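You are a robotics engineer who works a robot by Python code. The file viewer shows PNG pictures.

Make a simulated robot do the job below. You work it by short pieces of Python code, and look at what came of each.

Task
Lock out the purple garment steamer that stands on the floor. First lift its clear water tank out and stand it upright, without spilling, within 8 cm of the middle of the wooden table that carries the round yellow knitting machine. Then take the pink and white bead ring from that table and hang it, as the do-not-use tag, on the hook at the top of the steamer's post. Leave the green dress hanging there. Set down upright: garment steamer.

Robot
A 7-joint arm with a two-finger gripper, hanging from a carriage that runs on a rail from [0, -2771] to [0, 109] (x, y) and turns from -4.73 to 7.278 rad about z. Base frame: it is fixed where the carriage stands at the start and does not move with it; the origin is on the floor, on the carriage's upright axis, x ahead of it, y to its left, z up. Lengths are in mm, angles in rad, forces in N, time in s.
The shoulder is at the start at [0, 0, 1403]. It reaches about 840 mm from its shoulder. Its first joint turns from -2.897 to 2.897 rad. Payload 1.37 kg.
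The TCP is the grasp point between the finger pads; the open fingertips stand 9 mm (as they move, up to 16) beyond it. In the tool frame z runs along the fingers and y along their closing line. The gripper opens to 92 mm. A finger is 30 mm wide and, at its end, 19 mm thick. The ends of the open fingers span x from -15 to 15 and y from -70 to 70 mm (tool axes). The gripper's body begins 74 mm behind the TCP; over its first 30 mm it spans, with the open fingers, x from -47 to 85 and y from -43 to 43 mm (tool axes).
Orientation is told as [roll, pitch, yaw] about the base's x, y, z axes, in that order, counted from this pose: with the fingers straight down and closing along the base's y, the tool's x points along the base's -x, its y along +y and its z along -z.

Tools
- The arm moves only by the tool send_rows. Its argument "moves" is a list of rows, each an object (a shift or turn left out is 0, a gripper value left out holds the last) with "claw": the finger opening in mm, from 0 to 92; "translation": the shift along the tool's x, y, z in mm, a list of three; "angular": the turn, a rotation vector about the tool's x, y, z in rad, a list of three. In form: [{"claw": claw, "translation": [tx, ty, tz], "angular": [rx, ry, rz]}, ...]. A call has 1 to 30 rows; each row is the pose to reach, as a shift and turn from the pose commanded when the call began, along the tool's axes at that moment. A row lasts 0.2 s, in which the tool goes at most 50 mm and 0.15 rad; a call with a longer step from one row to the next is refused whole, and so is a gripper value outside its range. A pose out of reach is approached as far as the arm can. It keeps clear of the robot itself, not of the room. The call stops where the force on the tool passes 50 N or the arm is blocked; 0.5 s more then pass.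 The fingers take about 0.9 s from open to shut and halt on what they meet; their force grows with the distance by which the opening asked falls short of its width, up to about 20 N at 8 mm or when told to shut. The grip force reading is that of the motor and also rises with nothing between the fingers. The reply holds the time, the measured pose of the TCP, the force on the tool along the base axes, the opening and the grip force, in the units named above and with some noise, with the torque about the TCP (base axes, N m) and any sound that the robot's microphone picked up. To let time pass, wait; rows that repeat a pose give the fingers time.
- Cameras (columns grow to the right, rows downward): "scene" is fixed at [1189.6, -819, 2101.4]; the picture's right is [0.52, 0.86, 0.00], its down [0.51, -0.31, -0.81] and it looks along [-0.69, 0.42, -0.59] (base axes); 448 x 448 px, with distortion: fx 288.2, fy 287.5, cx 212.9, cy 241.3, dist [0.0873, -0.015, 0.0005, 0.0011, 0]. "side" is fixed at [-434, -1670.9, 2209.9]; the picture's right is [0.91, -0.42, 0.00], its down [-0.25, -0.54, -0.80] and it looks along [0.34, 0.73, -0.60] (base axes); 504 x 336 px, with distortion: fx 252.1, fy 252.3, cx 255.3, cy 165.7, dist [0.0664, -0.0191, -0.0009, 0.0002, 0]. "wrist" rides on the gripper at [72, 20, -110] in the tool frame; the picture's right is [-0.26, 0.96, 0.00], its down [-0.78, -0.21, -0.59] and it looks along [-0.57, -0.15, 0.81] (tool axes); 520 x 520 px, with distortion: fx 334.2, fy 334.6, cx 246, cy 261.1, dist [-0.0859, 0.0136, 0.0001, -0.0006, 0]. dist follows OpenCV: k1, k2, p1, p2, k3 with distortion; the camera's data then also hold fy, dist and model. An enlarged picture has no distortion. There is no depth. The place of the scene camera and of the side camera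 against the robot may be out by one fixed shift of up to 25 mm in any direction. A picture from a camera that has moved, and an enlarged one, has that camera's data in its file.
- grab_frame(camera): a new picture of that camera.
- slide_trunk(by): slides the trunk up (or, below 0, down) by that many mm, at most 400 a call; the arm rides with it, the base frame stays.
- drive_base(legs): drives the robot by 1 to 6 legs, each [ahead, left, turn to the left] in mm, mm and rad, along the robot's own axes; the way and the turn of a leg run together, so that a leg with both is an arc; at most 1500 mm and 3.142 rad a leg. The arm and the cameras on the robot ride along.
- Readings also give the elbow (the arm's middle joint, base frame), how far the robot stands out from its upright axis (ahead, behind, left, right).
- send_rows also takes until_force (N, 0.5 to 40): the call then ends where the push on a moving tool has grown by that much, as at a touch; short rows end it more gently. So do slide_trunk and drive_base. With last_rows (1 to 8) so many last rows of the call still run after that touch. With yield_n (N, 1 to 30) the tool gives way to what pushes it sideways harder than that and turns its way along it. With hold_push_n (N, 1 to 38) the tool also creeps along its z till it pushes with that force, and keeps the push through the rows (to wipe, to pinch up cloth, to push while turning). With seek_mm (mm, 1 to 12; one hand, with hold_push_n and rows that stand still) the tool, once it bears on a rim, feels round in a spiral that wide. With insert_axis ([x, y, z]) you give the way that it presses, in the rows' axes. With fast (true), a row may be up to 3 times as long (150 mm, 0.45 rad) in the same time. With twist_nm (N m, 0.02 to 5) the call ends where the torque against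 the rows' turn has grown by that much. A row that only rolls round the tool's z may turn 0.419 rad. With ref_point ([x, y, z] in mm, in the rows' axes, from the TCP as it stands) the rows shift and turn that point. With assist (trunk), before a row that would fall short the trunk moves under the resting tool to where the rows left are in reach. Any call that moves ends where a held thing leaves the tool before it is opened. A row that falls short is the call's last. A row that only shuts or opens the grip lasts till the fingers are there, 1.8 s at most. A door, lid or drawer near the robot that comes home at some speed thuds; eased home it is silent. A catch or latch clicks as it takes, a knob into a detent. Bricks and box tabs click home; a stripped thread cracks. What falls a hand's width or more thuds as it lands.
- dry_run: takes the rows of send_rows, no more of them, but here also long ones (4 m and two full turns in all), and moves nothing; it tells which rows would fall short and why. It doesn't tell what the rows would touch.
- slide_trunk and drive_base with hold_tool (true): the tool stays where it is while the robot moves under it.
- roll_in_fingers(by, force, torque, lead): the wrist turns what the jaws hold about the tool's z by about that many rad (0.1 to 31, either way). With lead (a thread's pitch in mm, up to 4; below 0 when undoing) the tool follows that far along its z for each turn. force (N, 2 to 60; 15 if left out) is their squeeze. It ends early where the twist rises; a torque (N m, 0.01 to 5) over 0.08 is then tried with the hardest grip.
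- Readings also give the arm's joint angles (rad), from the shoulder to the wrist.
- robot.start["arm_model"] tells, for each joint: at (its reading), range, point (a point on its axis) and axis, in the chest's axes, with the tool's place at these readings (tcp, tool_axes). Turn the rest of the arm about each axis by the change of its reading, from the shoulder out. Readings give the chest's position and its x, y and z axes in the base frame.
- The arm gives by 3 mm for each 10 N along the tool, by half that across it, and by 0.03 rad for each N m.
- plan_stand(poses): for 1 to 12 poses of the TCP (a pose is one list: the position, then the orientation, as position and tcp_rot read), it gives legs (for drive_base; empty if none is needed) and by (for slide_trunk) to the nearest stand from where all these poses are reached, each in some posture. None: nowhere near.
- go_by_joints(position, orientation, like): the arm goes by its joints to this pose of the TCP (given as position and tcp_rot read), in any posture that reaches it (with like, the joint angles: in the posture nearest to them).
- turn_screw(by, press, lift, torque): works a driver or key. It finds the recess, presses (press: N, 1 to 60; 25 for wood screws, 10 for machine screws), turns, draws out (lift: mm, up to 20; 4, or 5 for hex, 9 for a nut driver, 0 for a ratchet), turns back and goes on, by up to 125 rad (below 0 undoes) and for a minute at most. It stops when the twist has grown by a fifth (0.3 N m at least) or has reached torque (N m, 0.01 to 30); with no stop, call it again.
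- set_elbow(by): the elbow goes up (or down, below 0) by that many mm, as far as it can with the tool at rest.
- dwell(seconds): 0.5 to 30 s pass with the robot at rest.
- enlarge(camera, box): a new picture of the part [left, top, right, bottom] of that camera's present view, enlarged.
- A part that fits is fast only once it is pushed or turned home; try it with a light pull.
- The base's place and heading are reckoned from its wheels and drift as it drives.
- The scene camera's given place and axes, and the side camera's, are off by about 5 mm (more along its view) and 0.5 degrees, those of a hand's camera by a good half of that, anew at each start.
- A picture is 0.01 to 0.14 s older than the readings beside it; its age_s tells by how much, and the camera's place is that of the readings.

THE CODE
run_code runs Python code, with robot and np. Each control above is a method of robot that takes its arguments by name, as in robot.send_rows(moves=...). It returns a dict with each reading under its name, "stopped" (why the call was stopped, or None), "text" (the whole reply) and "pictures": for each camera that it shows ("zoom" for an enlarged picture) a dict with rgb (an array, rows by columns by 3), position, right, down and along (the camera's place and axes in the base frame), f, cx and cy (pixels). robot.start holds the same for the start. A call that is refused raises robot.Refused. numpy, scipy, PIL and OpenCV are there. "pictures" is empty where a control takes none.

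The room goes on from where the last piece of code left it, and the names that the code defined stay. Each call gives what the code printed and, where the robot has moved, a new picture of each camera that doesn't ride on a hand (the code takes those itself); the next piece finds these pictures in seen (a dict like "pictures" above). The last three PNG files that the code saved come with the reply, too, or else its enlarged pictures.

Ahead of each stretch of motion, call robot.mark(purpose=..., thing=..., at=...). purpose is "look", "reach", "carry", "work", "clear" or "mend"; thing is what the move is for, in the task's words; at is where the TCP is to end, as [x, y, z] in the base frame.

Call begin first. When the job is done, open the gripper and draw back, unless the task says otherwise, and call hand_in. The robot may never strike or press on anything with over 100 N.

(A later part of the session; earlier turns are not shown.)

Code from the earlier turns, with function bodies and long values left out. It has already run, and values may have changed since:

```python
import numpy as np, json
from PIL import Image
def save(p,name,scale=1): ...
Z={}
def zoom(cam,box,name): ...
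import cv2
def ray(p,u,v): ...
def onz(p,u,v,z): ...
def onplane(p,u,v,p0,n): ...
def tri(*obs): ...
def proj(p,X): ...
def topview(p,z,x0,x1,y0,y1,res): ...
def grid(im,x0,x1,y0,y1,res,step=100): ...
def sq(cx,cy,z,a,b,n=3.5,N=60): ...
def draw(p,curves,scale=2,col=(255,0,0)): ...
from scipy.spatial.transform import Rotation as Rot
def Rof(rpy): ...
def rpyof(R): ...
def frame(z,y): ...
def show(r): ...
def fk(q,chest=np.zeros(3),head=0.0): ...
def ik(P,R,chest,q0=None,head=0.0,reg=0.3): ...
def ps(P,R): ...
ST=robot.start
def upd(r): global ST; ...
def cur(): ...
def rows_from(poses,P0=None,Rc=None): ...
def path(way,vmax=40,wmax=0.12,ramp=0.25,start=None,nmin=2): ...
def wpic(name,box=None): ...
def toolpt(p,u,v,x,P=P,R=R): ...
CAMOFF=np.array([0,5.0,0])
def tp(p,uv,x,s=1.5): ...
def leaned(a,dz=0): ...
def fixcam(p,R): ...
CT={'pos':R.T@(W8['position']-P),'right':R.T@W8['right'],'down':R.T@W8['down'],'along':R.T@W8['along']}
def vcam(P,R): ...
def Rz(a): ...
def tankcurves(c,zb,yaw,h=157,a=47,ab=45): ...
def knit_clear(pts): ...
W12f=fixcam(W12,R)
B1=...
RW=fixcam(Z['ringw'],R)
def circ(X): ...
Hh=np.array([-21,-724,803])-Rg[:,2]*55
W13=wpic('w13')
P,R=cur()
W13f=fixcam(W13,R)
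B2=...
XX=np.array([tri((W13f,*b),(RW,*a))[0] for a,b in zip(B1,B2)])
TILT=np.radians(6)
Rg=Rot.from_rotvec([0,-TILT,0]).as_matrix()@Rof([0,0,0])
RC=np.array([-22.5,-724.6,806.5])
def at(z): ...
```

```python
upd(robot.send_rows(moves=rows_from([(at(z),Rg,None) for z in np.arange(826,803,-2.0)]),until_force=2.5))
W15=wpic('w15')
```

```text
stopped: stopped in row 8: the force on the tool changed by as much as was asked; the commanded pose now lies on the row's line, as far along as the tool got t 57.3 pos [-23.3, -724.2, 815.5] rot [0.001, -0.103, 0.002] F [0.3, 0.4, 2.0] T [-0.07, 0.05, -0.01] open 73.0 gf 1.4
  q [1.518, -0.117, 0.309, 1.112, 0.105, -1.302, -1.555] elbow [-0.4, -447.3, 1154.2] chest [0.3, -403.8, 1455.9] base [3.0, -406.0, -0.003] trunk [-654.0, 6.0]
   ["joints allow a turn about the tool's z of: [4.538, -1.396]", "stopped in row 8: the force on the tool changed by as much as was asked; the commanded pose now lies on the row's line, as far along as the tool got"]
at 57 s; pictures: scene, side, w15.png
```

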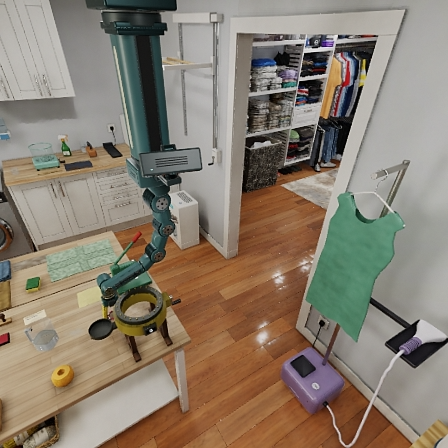

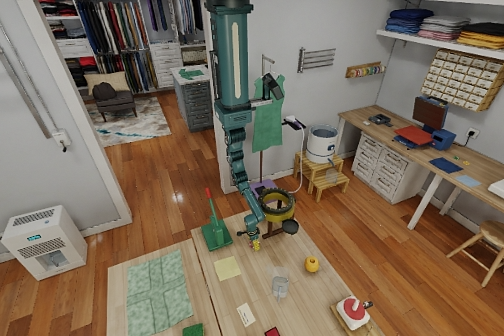

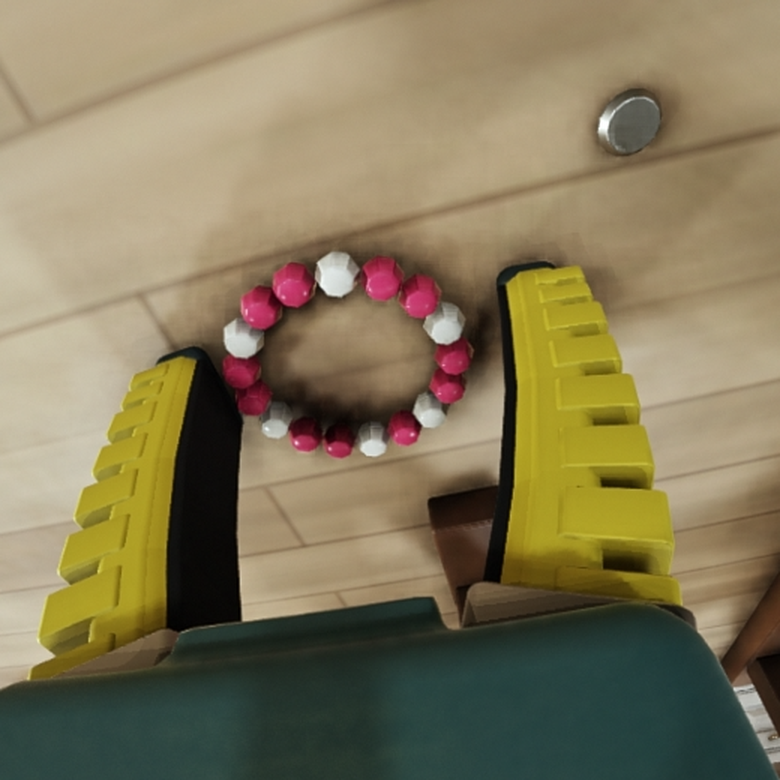

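```python
P,R=cur();W15f=fixcam(W15,R)
B3=np.array([(337,274),(383,278),(420,296),(444,323),(454,355),(448,385),(429,409),(404,428),(372,439),(339,441),(304,434),(275,420),(252,398),(241,370),(243,338),(261,307),(293,284)])/1.5-0.17
for z in (803,806,809): print(z,circ(np.array([onz(W15f,u,v,z) for u,v in B3])))
XX=np.array([tri((W15f,*b),(RW,*a))[0] for a,b in zip(B1,B3)]);print(XX.mean(0),XX[:,2].std(),'tool',R.T@(XX.mean(0)-P))
print('L far',tp(W15,(242,418),-15),'L yel',tp(W15,(196,359),15),'R yel',tp(W15,(508,284),15),'Lcap',tp(W15,(207,356),15),'Rcap',tp(W15,(498,277),15))
```

```text
803 (array([ -20.1, -724.8]), np.float64(30.9), np.float64(0.21))
806 (array([ -22.5, -724.1]), np.float64(30.1), np.float64(0.2))
809 (array([ -24.8, -723.4]), np.float64(29.3), np.float64(0.19))
[ -24.21764706 -724.20588235  808.04705882] 1.1540810691571344 tool [ 1.6790899  -0.01136614  7.31908265]
L far [-15.  -40.9  18.5] L yel [ 15.  -39.5   8.4] R yel [15.  47.   7.9] Lcap [ 15.  -36.2   8.6] Rcap [15.  45.5 13.1]
at 57 s; pictures: none, as the robot has not moved
```

```python
G2=np.array([-24.0,-726.0,816.6])
upd(robot.send_rows(moves=rows_from([(G2,Rg,66),(G2,Rg,53)])))
W16=wpic('w16')
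```

```text
stopped: None t 58.3 pos [-24.3, -726.6, 816.1] rot [0.001, -0.102, -0.007] F [0.4, 0.0, 1.9] T [0.04, 0.01, -0.02] open 58.1 gf 13.1
  q [1.52, -0.11, 0.311, 1.108, 0.105, -1.306, -1.55] elbow [0.3, -452.3, 1156.3] chest [0.3, -403.8, 1456.0] base [3.0, -406.0, -0.003] trunk [-654.0, 6.0]
   ["joints allow a turn about the tool's z of: [4.538, -1.396]"]
at 58 s; pictures: scene, side, w16.png
```

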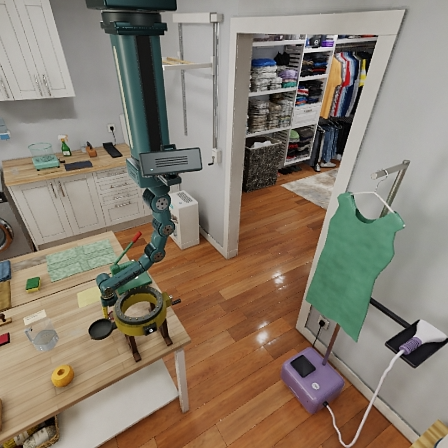

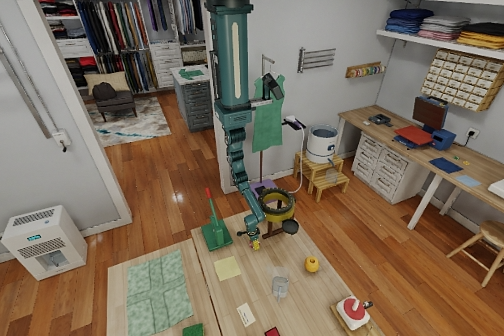

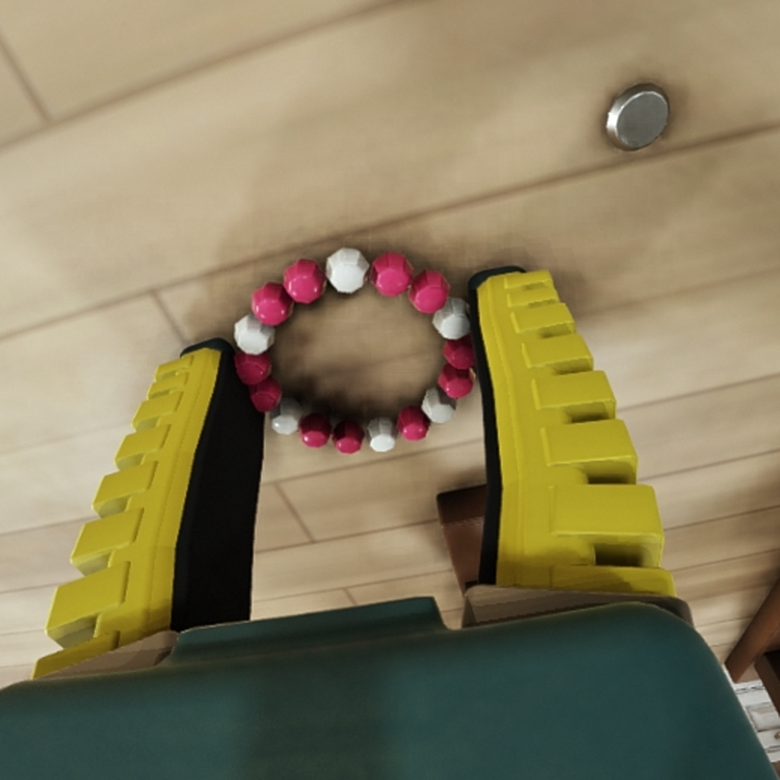

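```python
robot.mark(purpose='carry',thing='pink and white bead ring',at=[-40,-760,1090])
pp=path([([-27,-727,870],Rg,None),([-40,-770,1090],Rot.from_rotvec([-0.12,0,0]).as_matrix()@Rg,None)],vmax=42,ramp=0.3)
rows=rows_from(pp);d=robot.dry_run(moves=rows);print(len(rows),d['text'])
if 'every row' in d['text']:
    upd(robot.send_rows(moves=rows))
    W17=wpic('w17')
    zoom('scene',[340,145,430,235],'hook3')
    zoom('side',[235,45,295,105],'hook4')
```

```text
10 every row is in reach
stopped: stopped in row 4: the held thing left the tool; the commanded pose is now the measured one t 59.4 pos [-26.2, -725.4, 842.7] rot [-0.004, -0.1, -0.007] F [1.2, -0.1, -0.3] T [-0.01, 0.0, -0.01] open 53.5 gf 2.6
  q [1.527, -0.173, 0.37, 1.199, 0.101, -1.389, -1.546] elbow [-1.6, -441.1, 1155.0] chest [0.3, -403.8, 1455.9] base [3.0, -406.0, -0.003] trunk [-654.0, 6.0]
   ["joints allow a turn about the tool's z of: [4.538, -1.396]", 'stopped in row 4: the held thing left the tool; the commanded pose is now the measured one']
hook3 (448, 448, 3) {'position': array([1189.6, -819. , 2101.4]), 'right': array([0.5175, 0.8557, 0.    ]), 'down': array([ 0.5057, -0.3059, -0.8067]), 'along': array([-0.6902,  0.4175, -0.591 ]), 'f': 1464.6, 'cx': -619.2, 'cy': 478.9, 'age_s': 0.054}
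hook4 (332, 504, 3) {'position': array([ -434. , -1670.9,  2209.9]), 'right': array([ 0.9082, -0.4186,  0.    ]), 'down': array([-0.2497, -0.5417, -0.8026]), 'along': array([ 0.336 ,  0.7289, -0.5965]), 'f': 1428.1, 'cx': 197.5, 'cy': 673.0, 'age_s': 0.046}
at 59 s; pictures: scene, side, w17.png, hook3.png, hook4.png
```

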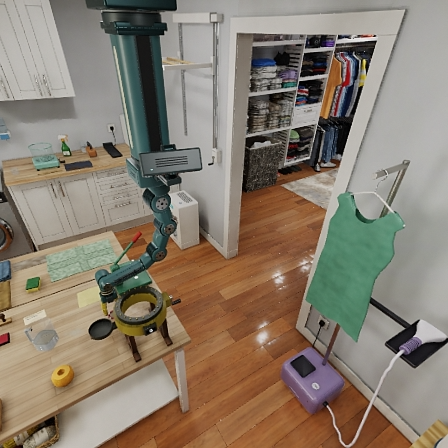

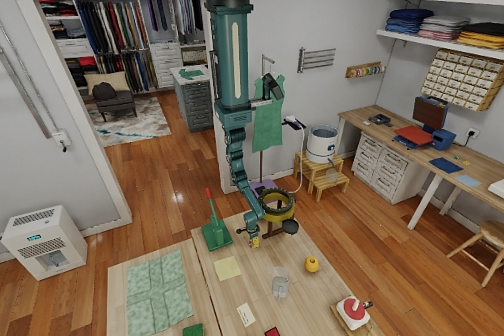

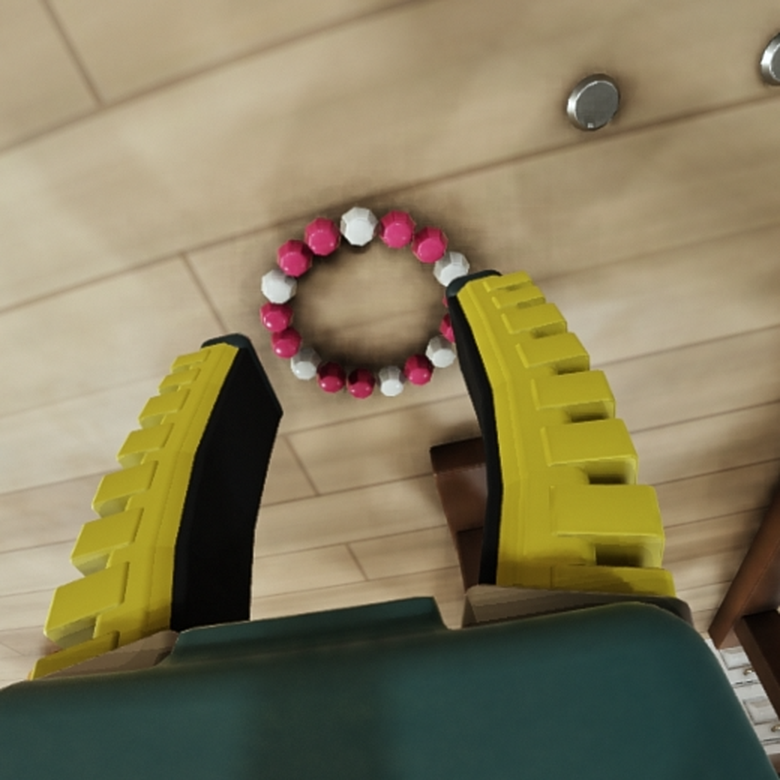

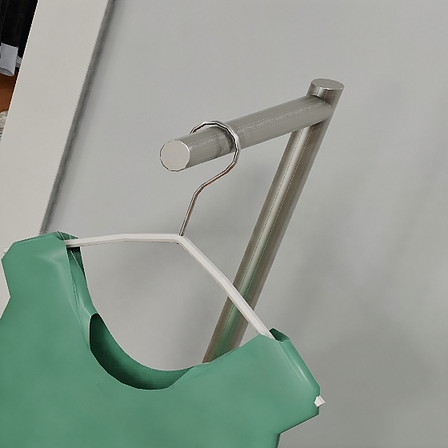

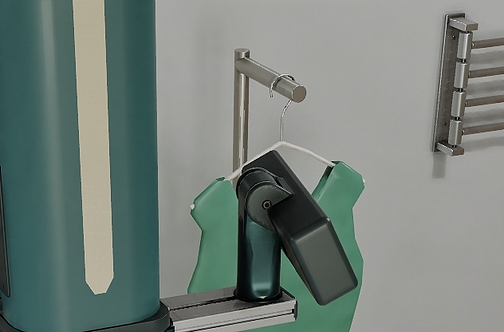

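```python
P17,R17=cur();W17f=fixcam(W17,R17)
B4=np.array([(358,226),(397,229),(430,244),(452,268),(440,352),(418,369),(391,380),(360,383),(331,377),(305,363),(286,343),(276,317),(279,286),(294,258),(322,237)])/1.5-0.17
for z in (806,808): print('now',z,circ(np.array([onz(W17f,u,v,z) for u,v in B4])))
P16,R16=np.array([-24.3,-726.6,816.1]),Rof([0.001,-0.102,-0.007]);W16f=fixcam(W16,R16)
B5=np.array([(347,269),(392,273),(429,291),(438,405),(412,423),(382,435),(348,436),(315,430),(286,417),(265,394),(253,367),(253,334),(272,303),(305,281)])/1.5-0.17
for z in (806,808): print('held',z,circ(np.array([onz(W16f,u,v,z) for u,v in B5])))
def crop(p,box,s,gain=1.6):
    a=p['rgb'][box[1]:box[3],box[0]:box[2]];a=cv2.resize(a,None,fx=s,fy=s,interpolation=cv2.INTER_CUBIC)
    return (255*(a/255.)**(1/gain)).astype(np.uint8)
Image.fromarray(crop(W16,(110,150,390,330),4,2.0)).save('c16.png')
zoom('wrist',[120,205,210,295],'fl');zoom('wrist',[275,165,365,255],'fr')
Image.fromarray(np.hstack([crop(Z['fl'],(0,0,520,520),1,2.2),crop(Z['fr'],(0,0,520,520),1,2.2)])).save('flr.png')
zoom('side',[243,230,267,254],'ring2')
Image.fromarray(crop(W16,(110,150,390,330),4,2.0)).save('c16.png')
```

```text
now 806 (array([ -25.3, -720.2]), np.float64(29.6), np.float64(0.21))
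now 808 (array([ -26.6, -719.9]), np.float64(29.2), np.float64(0.2))
held 806 (array([ -21.8, -725.3]), np.float64(29.8), np.float64(0.25))
held 808 (array([ -23.4, -724.8]), np.float64(29.2), np.float64(0.25))
fl (520, 520, 3) {'position': array([-111.2, -704.3,  943.1]), 'right': array([0.2668, 0.9635, 0.0227]), 'down': array([ 0.7154, -0.2138,  0.6652]), 'along': array([ 0.6458, -0.1613, -0.7463]), 'f': 1896.2, 'cx': 724.5, 'cy': 323.9, 'age_s': 0.035}
fr (520, 520, 3) {'position': array([-111.2, -704.3,  943.1]), 'right': array([0.2668, 0.9635, 0.0227]), 'down': array([ 0.7154, -0.2138,  0.6652]), 'along': array([ 0.6458, -0.1613, -0.7463]), 'f': 1884.4, 'cx': -163.8, 'cy': 552.6, 'age_s': 0.035}
ring2 (332, 504, 3) {'position': array([ -434. , -1670.9,  2209.9]), 'right': array([ 0.9082, -0.4186,  0.    ]), 'down': array([-0.2497, -0.5417, -0.8026]), 'along': array([ 0.336 ,  0.7289, -0.5965]), 'f': 3550.6, 'cx': 256.4, 'cy': -902.2, 'age_s': 0.046}
at 59 s; pictures: flr.png, ring2.png, c16.png
```

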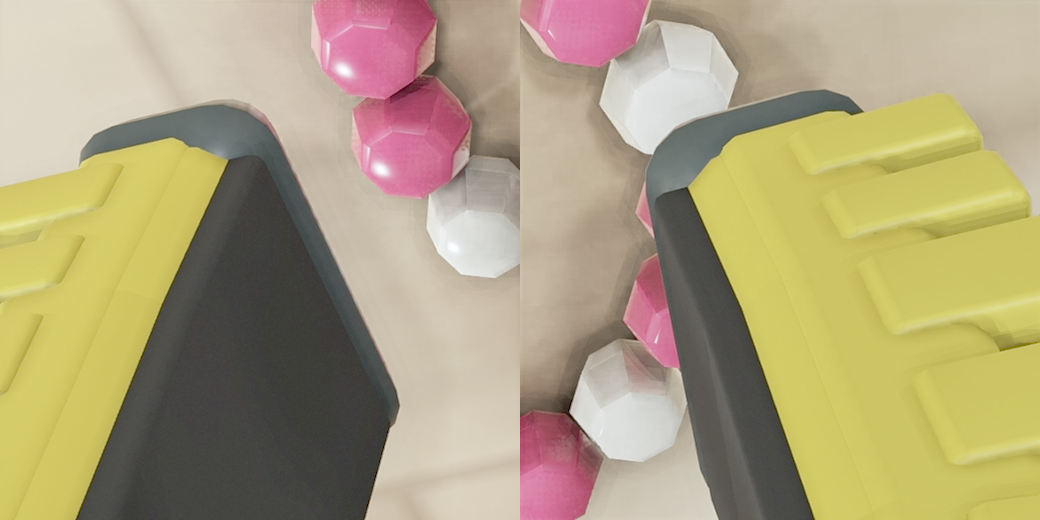

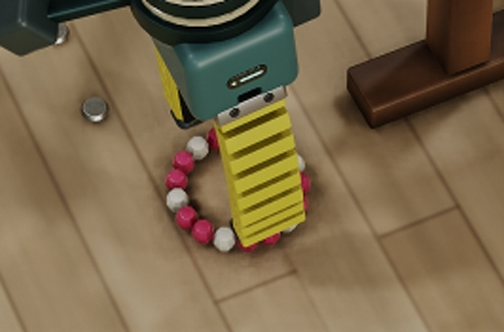

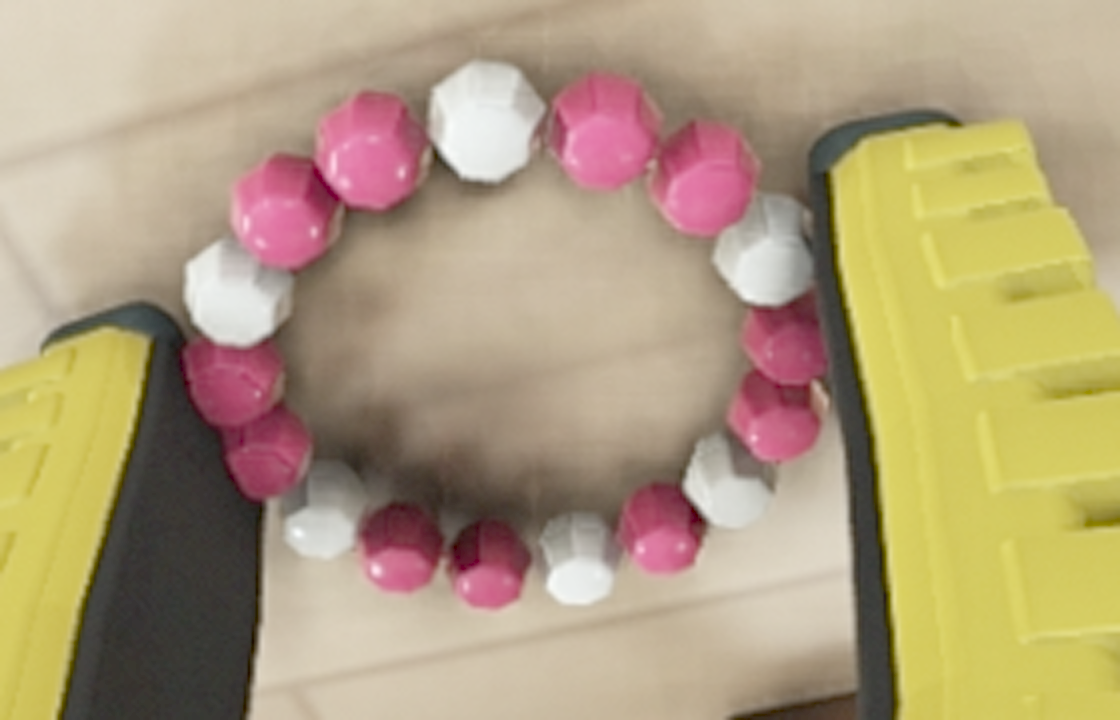

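```python
def profile(p,P,R):
    a=p['rgb'].astype(float);yel=((a[...,0]+a[...,1])/2-a[...,2]>55)&(a[...,1]>0.8*a[...,0])&(a[...,2]<0.5*a[...,1])
    dark=a.max(2)<45
    out={'L':[],'R':[]}
    for v in range(180,420,6):
        for u in range(60,400):
            if yel[v,u-1] and yel[v,u-3] and not yel[v,u] and dark[v,u+2] and u<230: out['L'].append(toolpt(p,u-0.5,v,15,P,R)+CAMOFF)
            if yel[v,u] and yel[v,u+2] and not yel[v,u-1] and dark[v,u-3] and u>230: out['R'].append(toolpt(p,u-0.5,v,15,P,R)+CAMOFF)
    return out
def camPR(p):
    A=np.stack([p['right'],p['down'],p['along']],1);B=np.stack([CT['right'],CT['down'],CT['along']],1)
    R=A@np.linalg.inv(B);return p['position']-R@CT['pos'],R
for nm in ('w13','w14','w15','w16','w17','w2','w3'):
    o=profile(Z[nm],*camPR(Z[nm]));s=nm
    for k in 'LR':
        X=np.array(o[k]);X=X[np.argsort(X[:,2])];m=X[:,2]>-12
        sl=np.polyfit(X[m,2],X[m,1],1)
        s+=f' | {k} zmax {X[:,2].max():.1f} y(z=5) {np.polyval(sl,5):.1f} splay {np.degrees(np.arctan(sl[0]))*(1 if k=="R" else -1):.1f} y(-40) {np.interp(-40,X[:,2],X[:,1]):.1f}'
    print(s)
```

```text
w13 | L zmax 1.0 y(z=5) -49.1 splay 20.7 y(-40) -33.7 | R zmax 3.8 y(z=5) 53.6 splay 22.9 y(-40) 38.1
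w14 | L zmax 2.4 y(z=5) -40.9 splay 14.1 y(-40) -31.0 | R zmax 7.0 y(z=5) 46.2 splay 21.5 y(-40) 35.4
w15 | L zmax 2.0 y(z=5) -39.9 splay 12.1 y(-40) -31.0 | R zmax 4.0 y(z=5) 44.1 splay 14.0 y(-40) 35.3
w16 | L zmax 3.7 y(z=5) -33.0 splay 12.4 y(-40) -26.8 | R zmax 7.1 y(z=5) 37.3 splay 14.8 y(-40) 31.3
w17 | L zmax 0.9 y(z=5) -26.2 splay -3.4 y(-40) -26.8 | R zmax 5.6 y(z=5) 31.6 splay 3.6 y(-40) 31.1
w2 | L zmax 0.7 y(z=5) -25.7 splay -3.9 y(-40) -26.6 | R zmax 5.8 y(z=5) 31.1 splay 4.4 y(-40) 31.1
w3 | L zmax -1.1 y(z=5) -21.2 splay -5.7 y(-40) -25.1 | R zmax 3.8 y(z=5) 25.5 splay -3.5 y(-40) 29.6
at 59 s; pictures: none, as the robot has not moved
```

```python
zoom('side',[225,175,305,255],'k1');zoom('scene',[85,245,175,335],'k2')
OFF=np.array([-13,10,0.])
def circle(c,r,N=60): t=np.linspace(0,2*np.pi,N);return np.array(c)+r*np.stack([np.cos(t),np.sin(t),0*t],1)
q=np.array(ST['joint angles']);pts=fk(q,ST['chest position'])[2];print(pts.round())
cv=[circle([198,-630,1020],128),circle([198,-630,1038],118),pts[2:]-OFF]
Image.fromarray(np.hstack([draw(Z['k1'],cv,2)[:664],draw(Z['k2'],cv,1.5)[:664]])).save('fit.png')
for t in (0,2.5,6):
    R_=Rot.from_rotvec([0,-np.radians(t),0]).as_matrix()@Rof([0,0,0])
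    qq,e=ik(np.array([-25,-720,815]),R_,ST['chest position'],q);p_=fk(qq,ST['chest position'])[2]
    u=(p_[4]-p_[3])/np.linalg.norm(p_[4]-p_[3]);end=p_[3]+u*((p_[5]-p_[3])@u);print(t,p_[3].round(),end.round())
```

```text
k1 (332, 504, 3) {'position': array([ -434. , -1670.9,  2209.9]), 'right': array([ 0.9082, -0.4186,  0.    ]), 'down': array([-0.2497, -0.5417, -0.8026]), 'along': array([ 0.336 ,  0.7289, -0.5965]), 'f': 1054.7, 'cx': 211.5, 'cy': -38.9, 'age_s': 0.046}
k2 (448, 448, 3) {'position': array([1189.6, -819. , 2101.4]), 'right': array([0.5175, 0.8557, 0.    ]), 'down': array([ 0.5057, -0.3059, -0.8067]), 'along': array([-0.6902,  0.4175, -0.591 ]), 'f': 1445.6, 'cx': 634.2, 'cy': -18.3, 'age_s': 0.054}
[[ 0.000e+00 -4.040e+02  1.554e+03]
 [ 0.000e+00 -4.040e+02  1.456e+03]
 [-1.000e+00 -3.770e+02  1.302e+03]
 [ 2.000e+00 -4.420e+02  1.156e+03]
 [ 6.000e+00 -5.270e+02  1.106e+03]
 [-4.600e+01 -7.240e+02  1.065e+03]
 [-3.900e+01 -7.240e+02  9.950e+02]]
0 [   5. -446. 1154.] [  30. -671.  982.]
2.5 [   4. -447. 1154.] [  22. -675.  984.]
6 [   2. -449. 1155.] [  10. -680.  985.]
at 59 s; pictures: k1.png, k2.png, fit.png
```

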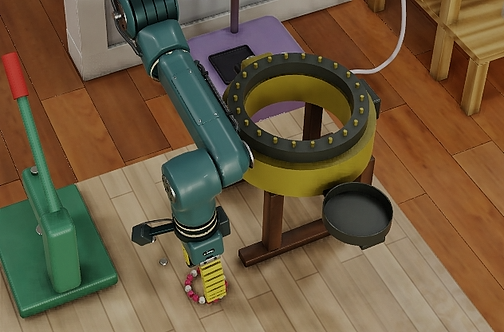

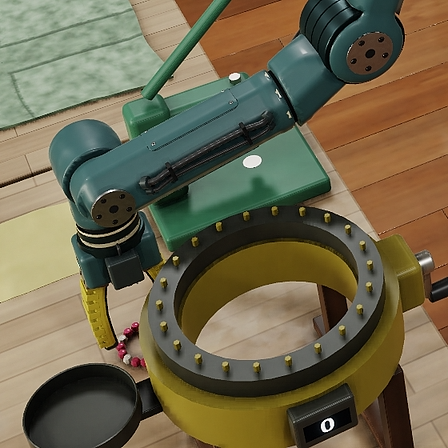

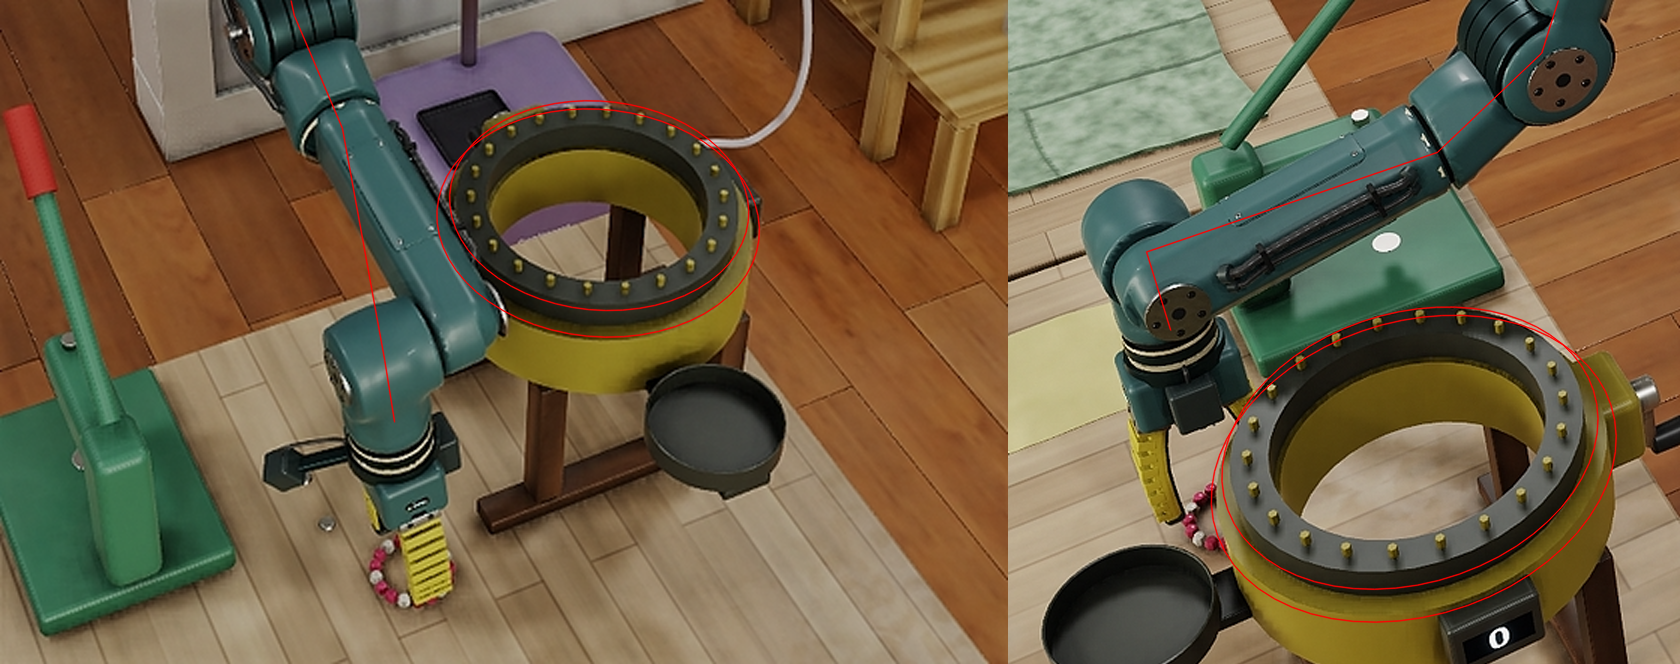

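```python
TILT=np.radians(1.5)
Rg=Rot.from_rotvec([0,-TILT,0]).as_matrix()@Rof([0,0,0])
RC=np.array([-25.0,-722.2,807])
robot.mark(purpose='mend',thing='pink and white bead ring',at=[-25,-722,814])
upd(robot.send_rows(moves=rows_from([(at(841),Rg,70),(at(836),Rg,70),(at(830),Rg,70)]+[(at(z),Rg,70) for z in (825,821,818.5,816.5,815,813.5,812,810.5,809,807.5)]),until_force=4.5))
W18=wpic('w18')
```

```text
stopped: stopped in row 11: the force on the tool changed by as much as was asked; the commanded pose now lies on the row's line, as far along as the tool got t 62.0 pos [-26.0, -722.0, 815.7] rot [-0.001, -0.03, 0.001] F [-0.5, -0.1, 1.8] T [-0.03, 0.02, -0.01] open 70.8 gf 1.4
  q [1.475, -0.124, 0.309, 1.107, 0.033, -1.29, -1.492] elbow [4.1, -449.1, 1150.9] chest [0.3, -403.8, 1455.9] base [3.0, -406.0, -0.003] trunk [-654.0, 6.0]
   ["joints allow a turn about the tool's z of: [4.363, -1.396]", "stopped in row 11: the force on the tool changed by as much as was asked; the commanded pose now lies on the row's line, as far along as the tool got"]
at 62 s; pictures: scene, side, w18.png
```

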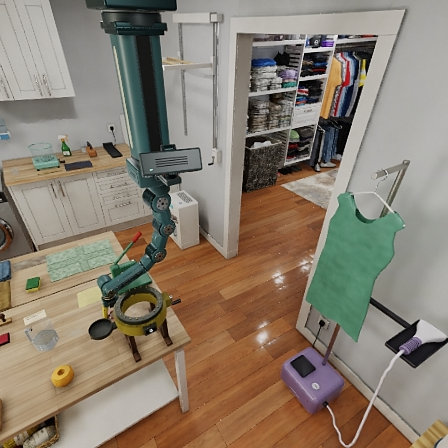

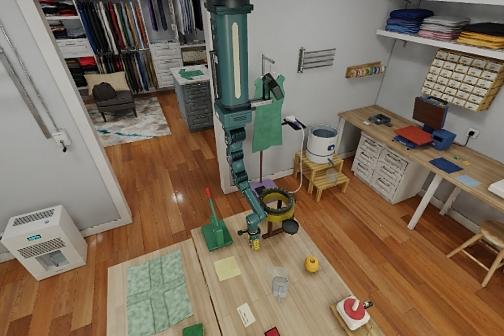

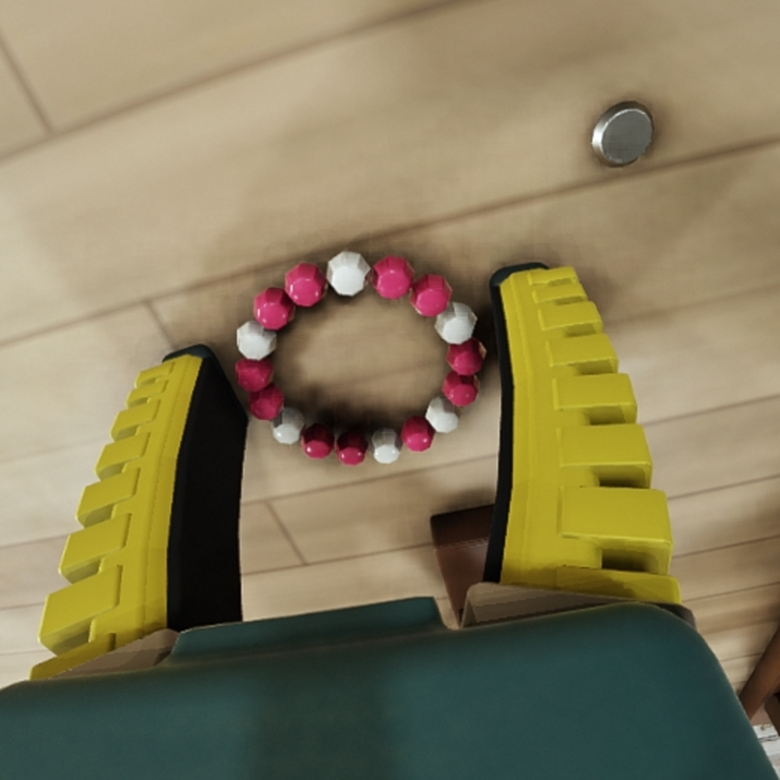

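```python
G2=np.array([-26.0,-722.0,815.2])
upd(robot.send_rows(moves=rows_from([(G2,Rg,57.5)])))
W19=wpic('w19')
def prof(nm):
    o=profile(Z[nm],*camPR(Z[nm]));s=nm
    for k in 'LR':
        X=np.array(o[k]);X=X[np.argsort(X[:,2])];m=X[:,2]>-12
        sl=np.polyfit(X[m,2],X[m,1],1)
        s+=f' | {k} zmax {X[:,2].max():.1f} y(z=5) {np.polyval(sl,5):.1f} splay {np.degrees(np.arctan(sl[0]))*(1 if k=="R" else -1):.1f} y(-40) {np.interp(-40,X[:,2],X[:,1]):.1f}'
    print(s)
prof('w18');prof('w19')
zoom('wrist',[115,200,205,290],'fl');zoom('wrist',[275,170,365,260],'fr')
Image.fromarray(np.hstack([crop(Z['fl'],(0,0,520,520),1,2.2),crop(Z['fr'],(0,0,520,520),1,2.2)])).save('flr.png')
zoom('side',[243,232,267,256],'ring2');save(W19,'w19.png',1.5)
```

```text
stopped: None t 63.1 pos [-23.8, -722.2, 815.0] rot [-0.004, -0.022, 0.002] F [-0.1, -1.4, 3.6] T [0.02, 0.01, 0.01] open 62.1 gf 10.0
  q [1.468, -0.124, 0.311, 1.108, 0.024, -1.29, -1.484] elbow [4.1, -449.1, 1150.9] chest [0.2, -404.0, 1456.0] base [3.0, -406.0, -0.003] trunk [-654.0, 6.0]
   ["joints allow a turn about the tool's z of: [4.363, -1.396]"]
w18 | L zmax 0.9 y(z=5) -37.4 splay 6.6 y(-40) -30.3 | R zmax 4.6 y(z=5) 42.8 splay 14.7 y(-40) 34.7
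w19 | L zmax -1.2 y(z=5) -32.8 splay 7.3 y(-40) -27.8 | R zmax 6.7 y(z=5) 41.6 splay 28.0 y(-40) 32.5
fl (520, 520, 3) {'position': array([-101.3, -703.8,  922.8]), 'right': array([0.2592, 0.9658, 0.0047]), 'down': array([ 0.7663, -0.2086,  0.6077]), 'along': array([ 0.5879, -0.154 , -0.7941]), 'f': 1888.3, 'cx': 751.7, 'cy': 352.4, 'age_s': 0.041}
fr (520, 520, 3) {'position': array([-101.3, -703.8,  922.8]), 'right': array([0.2592, 0.9658, 0.0047]), 'down': array([ 0.7663, -0.2086,  0.6077]), 'along': array([ 0.5879, -0.154 , -0.7941]), 'f': 1886.3, 'cx': -164.0, 'cy': 524.5, 'age_s': 0.041}
ring2 (332, 504, 3) {'position': array([ -434. , -1670.9,  2209.9]), 'right': array([ 0.9082, -0.4186,  0.    ]), 'down': array([-0.2497, -0.5417, -0.8026]), 'along': array([ 0.336 ,  0.7289, -0.5965]), 'f': 3538.4, 'cx': 256.4, 'cy': -926.3, 'age_s': 0.052}
at 63 s; pictures: scene, side, flr.png, ring2.png, w19.png
```

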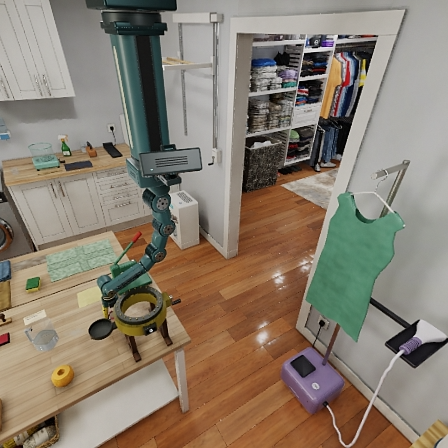

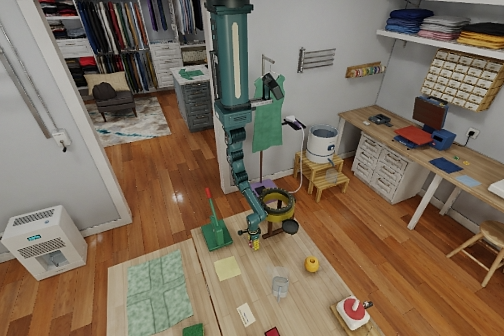

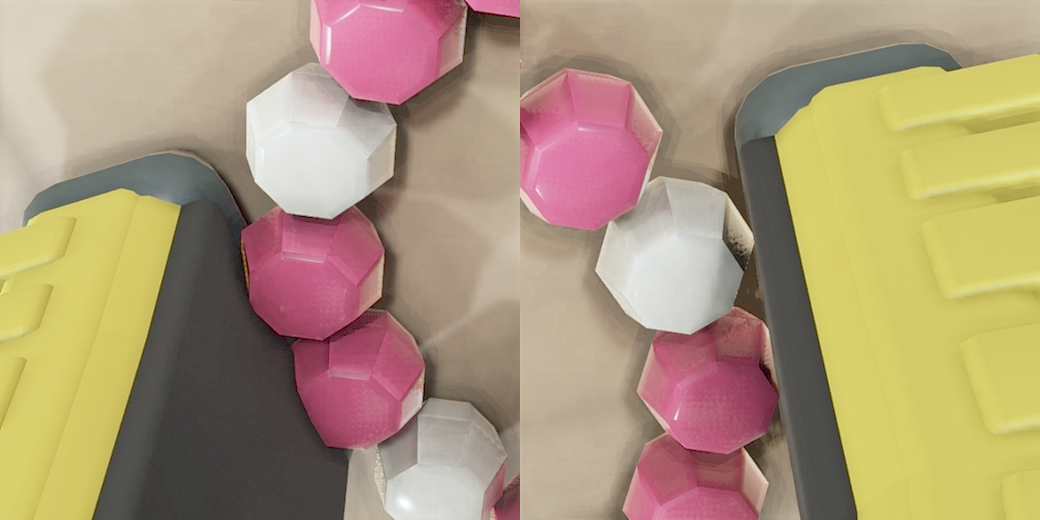

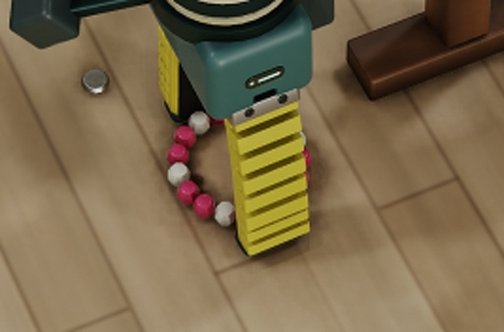

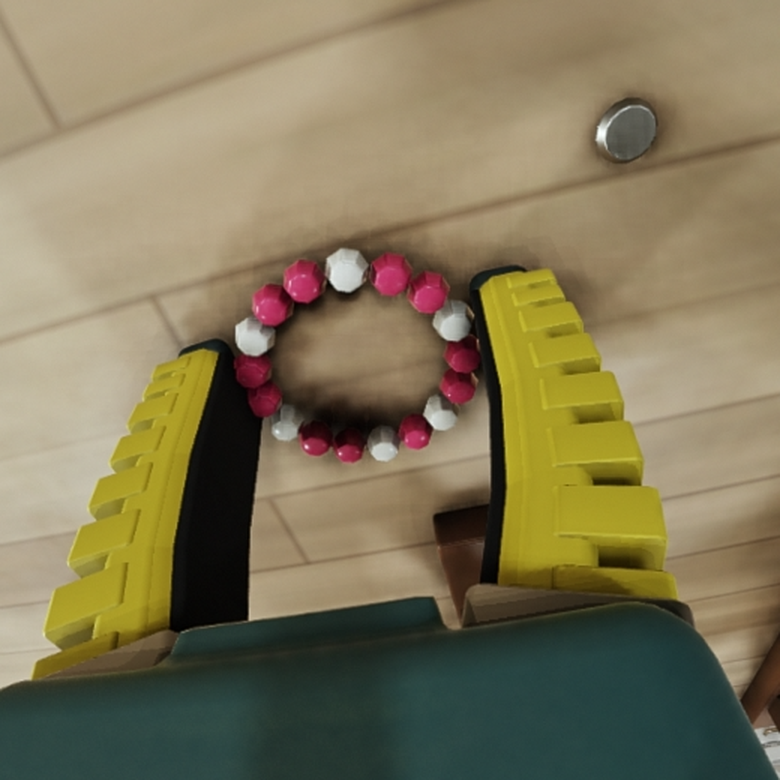

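```python
robot.mark(purpose='carry',thing='pink and white bead ring',at=[-26,-722,845])
upd(robot.send_rows(moves=rows_from([(np.array([-24.3-0.05*dz,-722.2,815+dz]),Rg,None) for dz in (1,3,6,11,18,25,29,30)])))
W20=wpic('w20');prof('w20')
zoom('wrist',[115,200,205,290],'fl');zoom('wrist',[275,170,365,260],'fr')
Image.fromarray(np.hstack([crop(Z['fl'],(0,0,520,520),1,2.2),crop(Z['fr'],(0,0,520,520),1,2.2)])).save('flr.png')
zoom('side',[243,228,267,252],'ring2');save(W20,'w20.png',1.5)
```

```text
stopped: None t 65.2 pos [-28.0, -721.0, 844.7] rot [0.006, -0.029, 0.001] F [-0.1, 0.1, -0.2] T [0.0, 0.03, 0.02] open 61.4 gf 8.7
  q [1.478, -0.188, 0.375, 1.208, 0.028, -1.398, -1.494] elbow [2.6, -438.1, 1156.3] chest [0.3, -403.8, 1455.9] base [3.0, -406.0, -0.003] trunk [-654.0, 6.0]
   ["joints allow a turn about the tool's z of: [4.363, -1.396]"]
w20 | L zmax 4.1 y(z=5) -33.7 splay 12.2 y(-40) -27.5 | R zmax 7.0 y(z=5) 37.9 splay 12.9 y(-40) 32.0
fl (520, 520, 3) {'position': array([-102.8, -702.8,  952. ]), 'right': array([0.2587, 0.9658, 0.0123]), 'down': array([ 0.7642, -0.2125,  0.609 ]), 'along': array([ 0.5908, -0.1482, -0.7931]), 'f': 1888.3, 'cx': 751.7, 'cy': 352.4, 'age_s': 0.025}
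fr (520, 520, 3) {'position': array([-102.8, -702.8,  952. ]), 'right': array([0.2587, 0.9658, 0.0123]), 'down': array([ 0.7642, -0.2125,  0.609 ]), 'along': array([ 0.5908, -0.1482, -0.7931]), 'f': 1886.3, 'cx': -164.0, 'cy': 524.5, 'age_s': 0.025}
ring2 (332, 504, 3) {'position': array([ -434. , -1670.9,  2209.9]), 'right': array([ 0.9082, -0.4186,  0.    ]), 'down': array([-0.2497, -0.5417, -0.8026]), 'along': array([ 0.336 ,  0.7289, -0.5965]), 'f': 3538.4, 'cx': 256.4, 'cy': -870.8, 'age_s': 0.035}
at 65 s; pictures: scene, side, flr.png, ring2.png, w20.png
```

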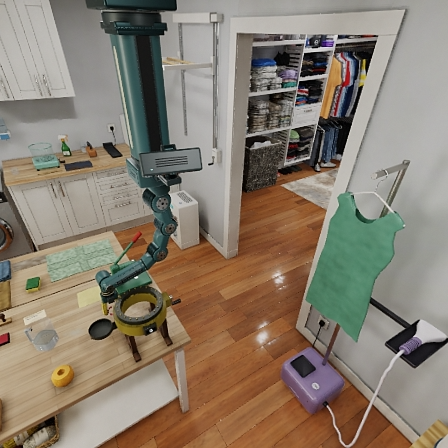

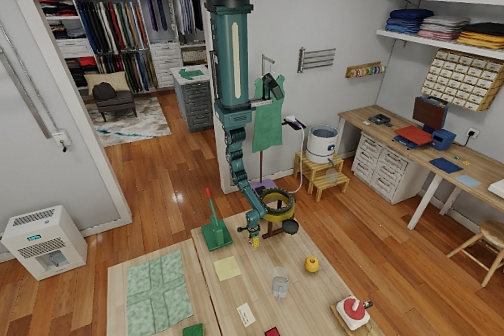

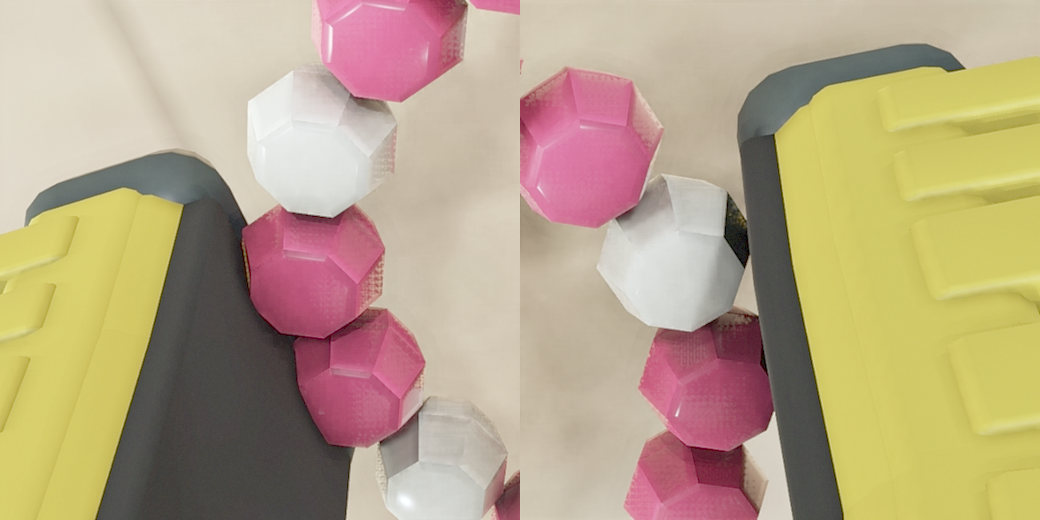

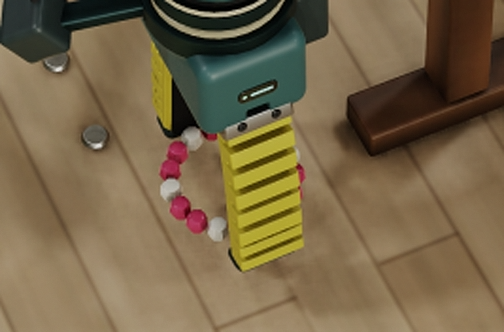

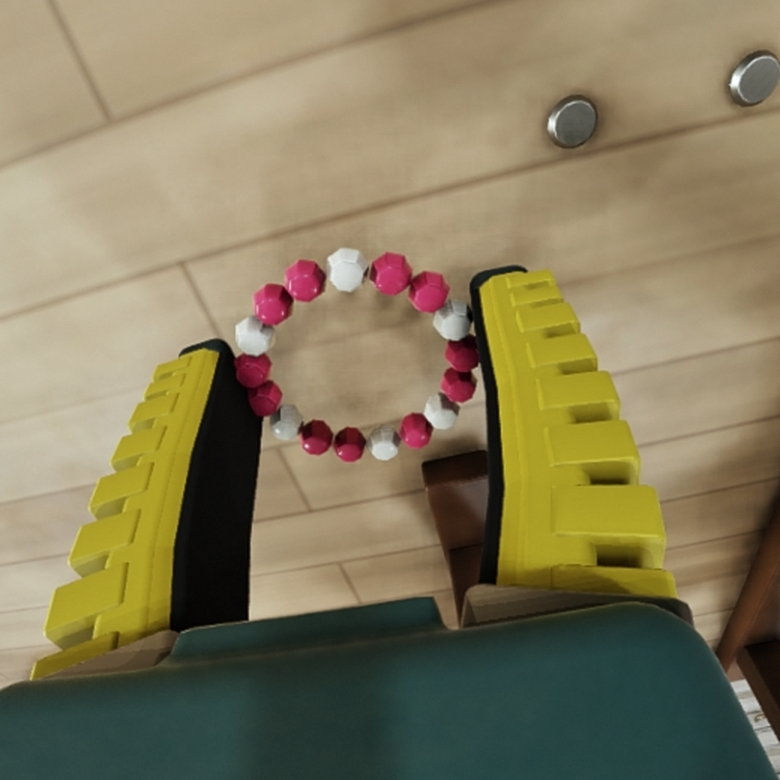

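```python
a0=Z['fl']['rgb'].copy();b0=Z['fr']['rgb'].copy()
upd(robot.dwell(seconds=3))
zoom('wrist',[115,200,205,290],'fl');zoom('wrist',[275,170,365,260],'fr')
def shift(a,b,box):
    A=cv2.cvtColor(a,cv2.COLOR_RGB2GRAY)[box[1]:box[3],box[0]:box[2]].astype(np.float32);B=cv2.cvtColor(b,cv2.COLOR_RGB2GRAY)[box[1]:box[3],box[0]:box[2]].astype(np.float32)
    M=np.eye(2,3,dtype=np.float32);cv2.findTransformECC(A,B,M,cv2.MOTION_TRANSLATION);return M[:,2].round(2)
print(shift(a0,Z['fl']['rgb'],(260,190,440,450)),shift(b0,Z['fr']['rgb'],(0,60,170,240)))
Image.fromarray(np.hstack([crop(Z['fl'],(0,0,520,520),1,2.2),crop(Z['fr'],(0,0,520,520),1,2.2)])).save('flr.png')
```

```text
stopped: None t 68.2 pos [-27.1, -722.2, 844.2] rot [0.006, -0.029, 0.001] F [0.8, -0.1, 0.5] T [-0.01, 0.0, -0.02] open 61.4 gf 8.7
  q [1.478, -0.188, 0.375, 1.206, 0.028, -1.396, -1.492] elbow [4.5, -437.1, 1154.4] chest [0.3, -403.8, 1455.9] base [3.0, -406.0, -0.003] trunk [-654.0, 6.0]
   ['mean force: [0.05, 0.05, -0.15]']
fl (520, 520, 3) {'position': array([-103.2, -702.7,  952.1]), 'right': array([0.2587, 0.9658, 0.0141]), 'down': array([ 0.7632, -0.2133,  0.6098]), 'along': array([ 0.592 , -0.147 , -0.7924]), 'f': 1888.3, 'cx': 751.7, 'cy': 352.4, 'age_s': 0.035}
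fr (520, 520, 3) {'position': array([-103.2, -702.7,  952.1]), 'right': array([0.2587, 0.9658, 0.0141]), 'down': array([ 0.7632, -0.2133,  0.6098]), 'along': array([ 0.592 , -0.147 , -0.7924]), 'f': 1886.3, 'cx': -164.0, 'cy': 524.5, 'age_s': 0.035}
[-0.01 -0.14] [ 0.05 -0.17]
at 68 s; pictures: scene, side, fl.png, fr.png, flr.png
```

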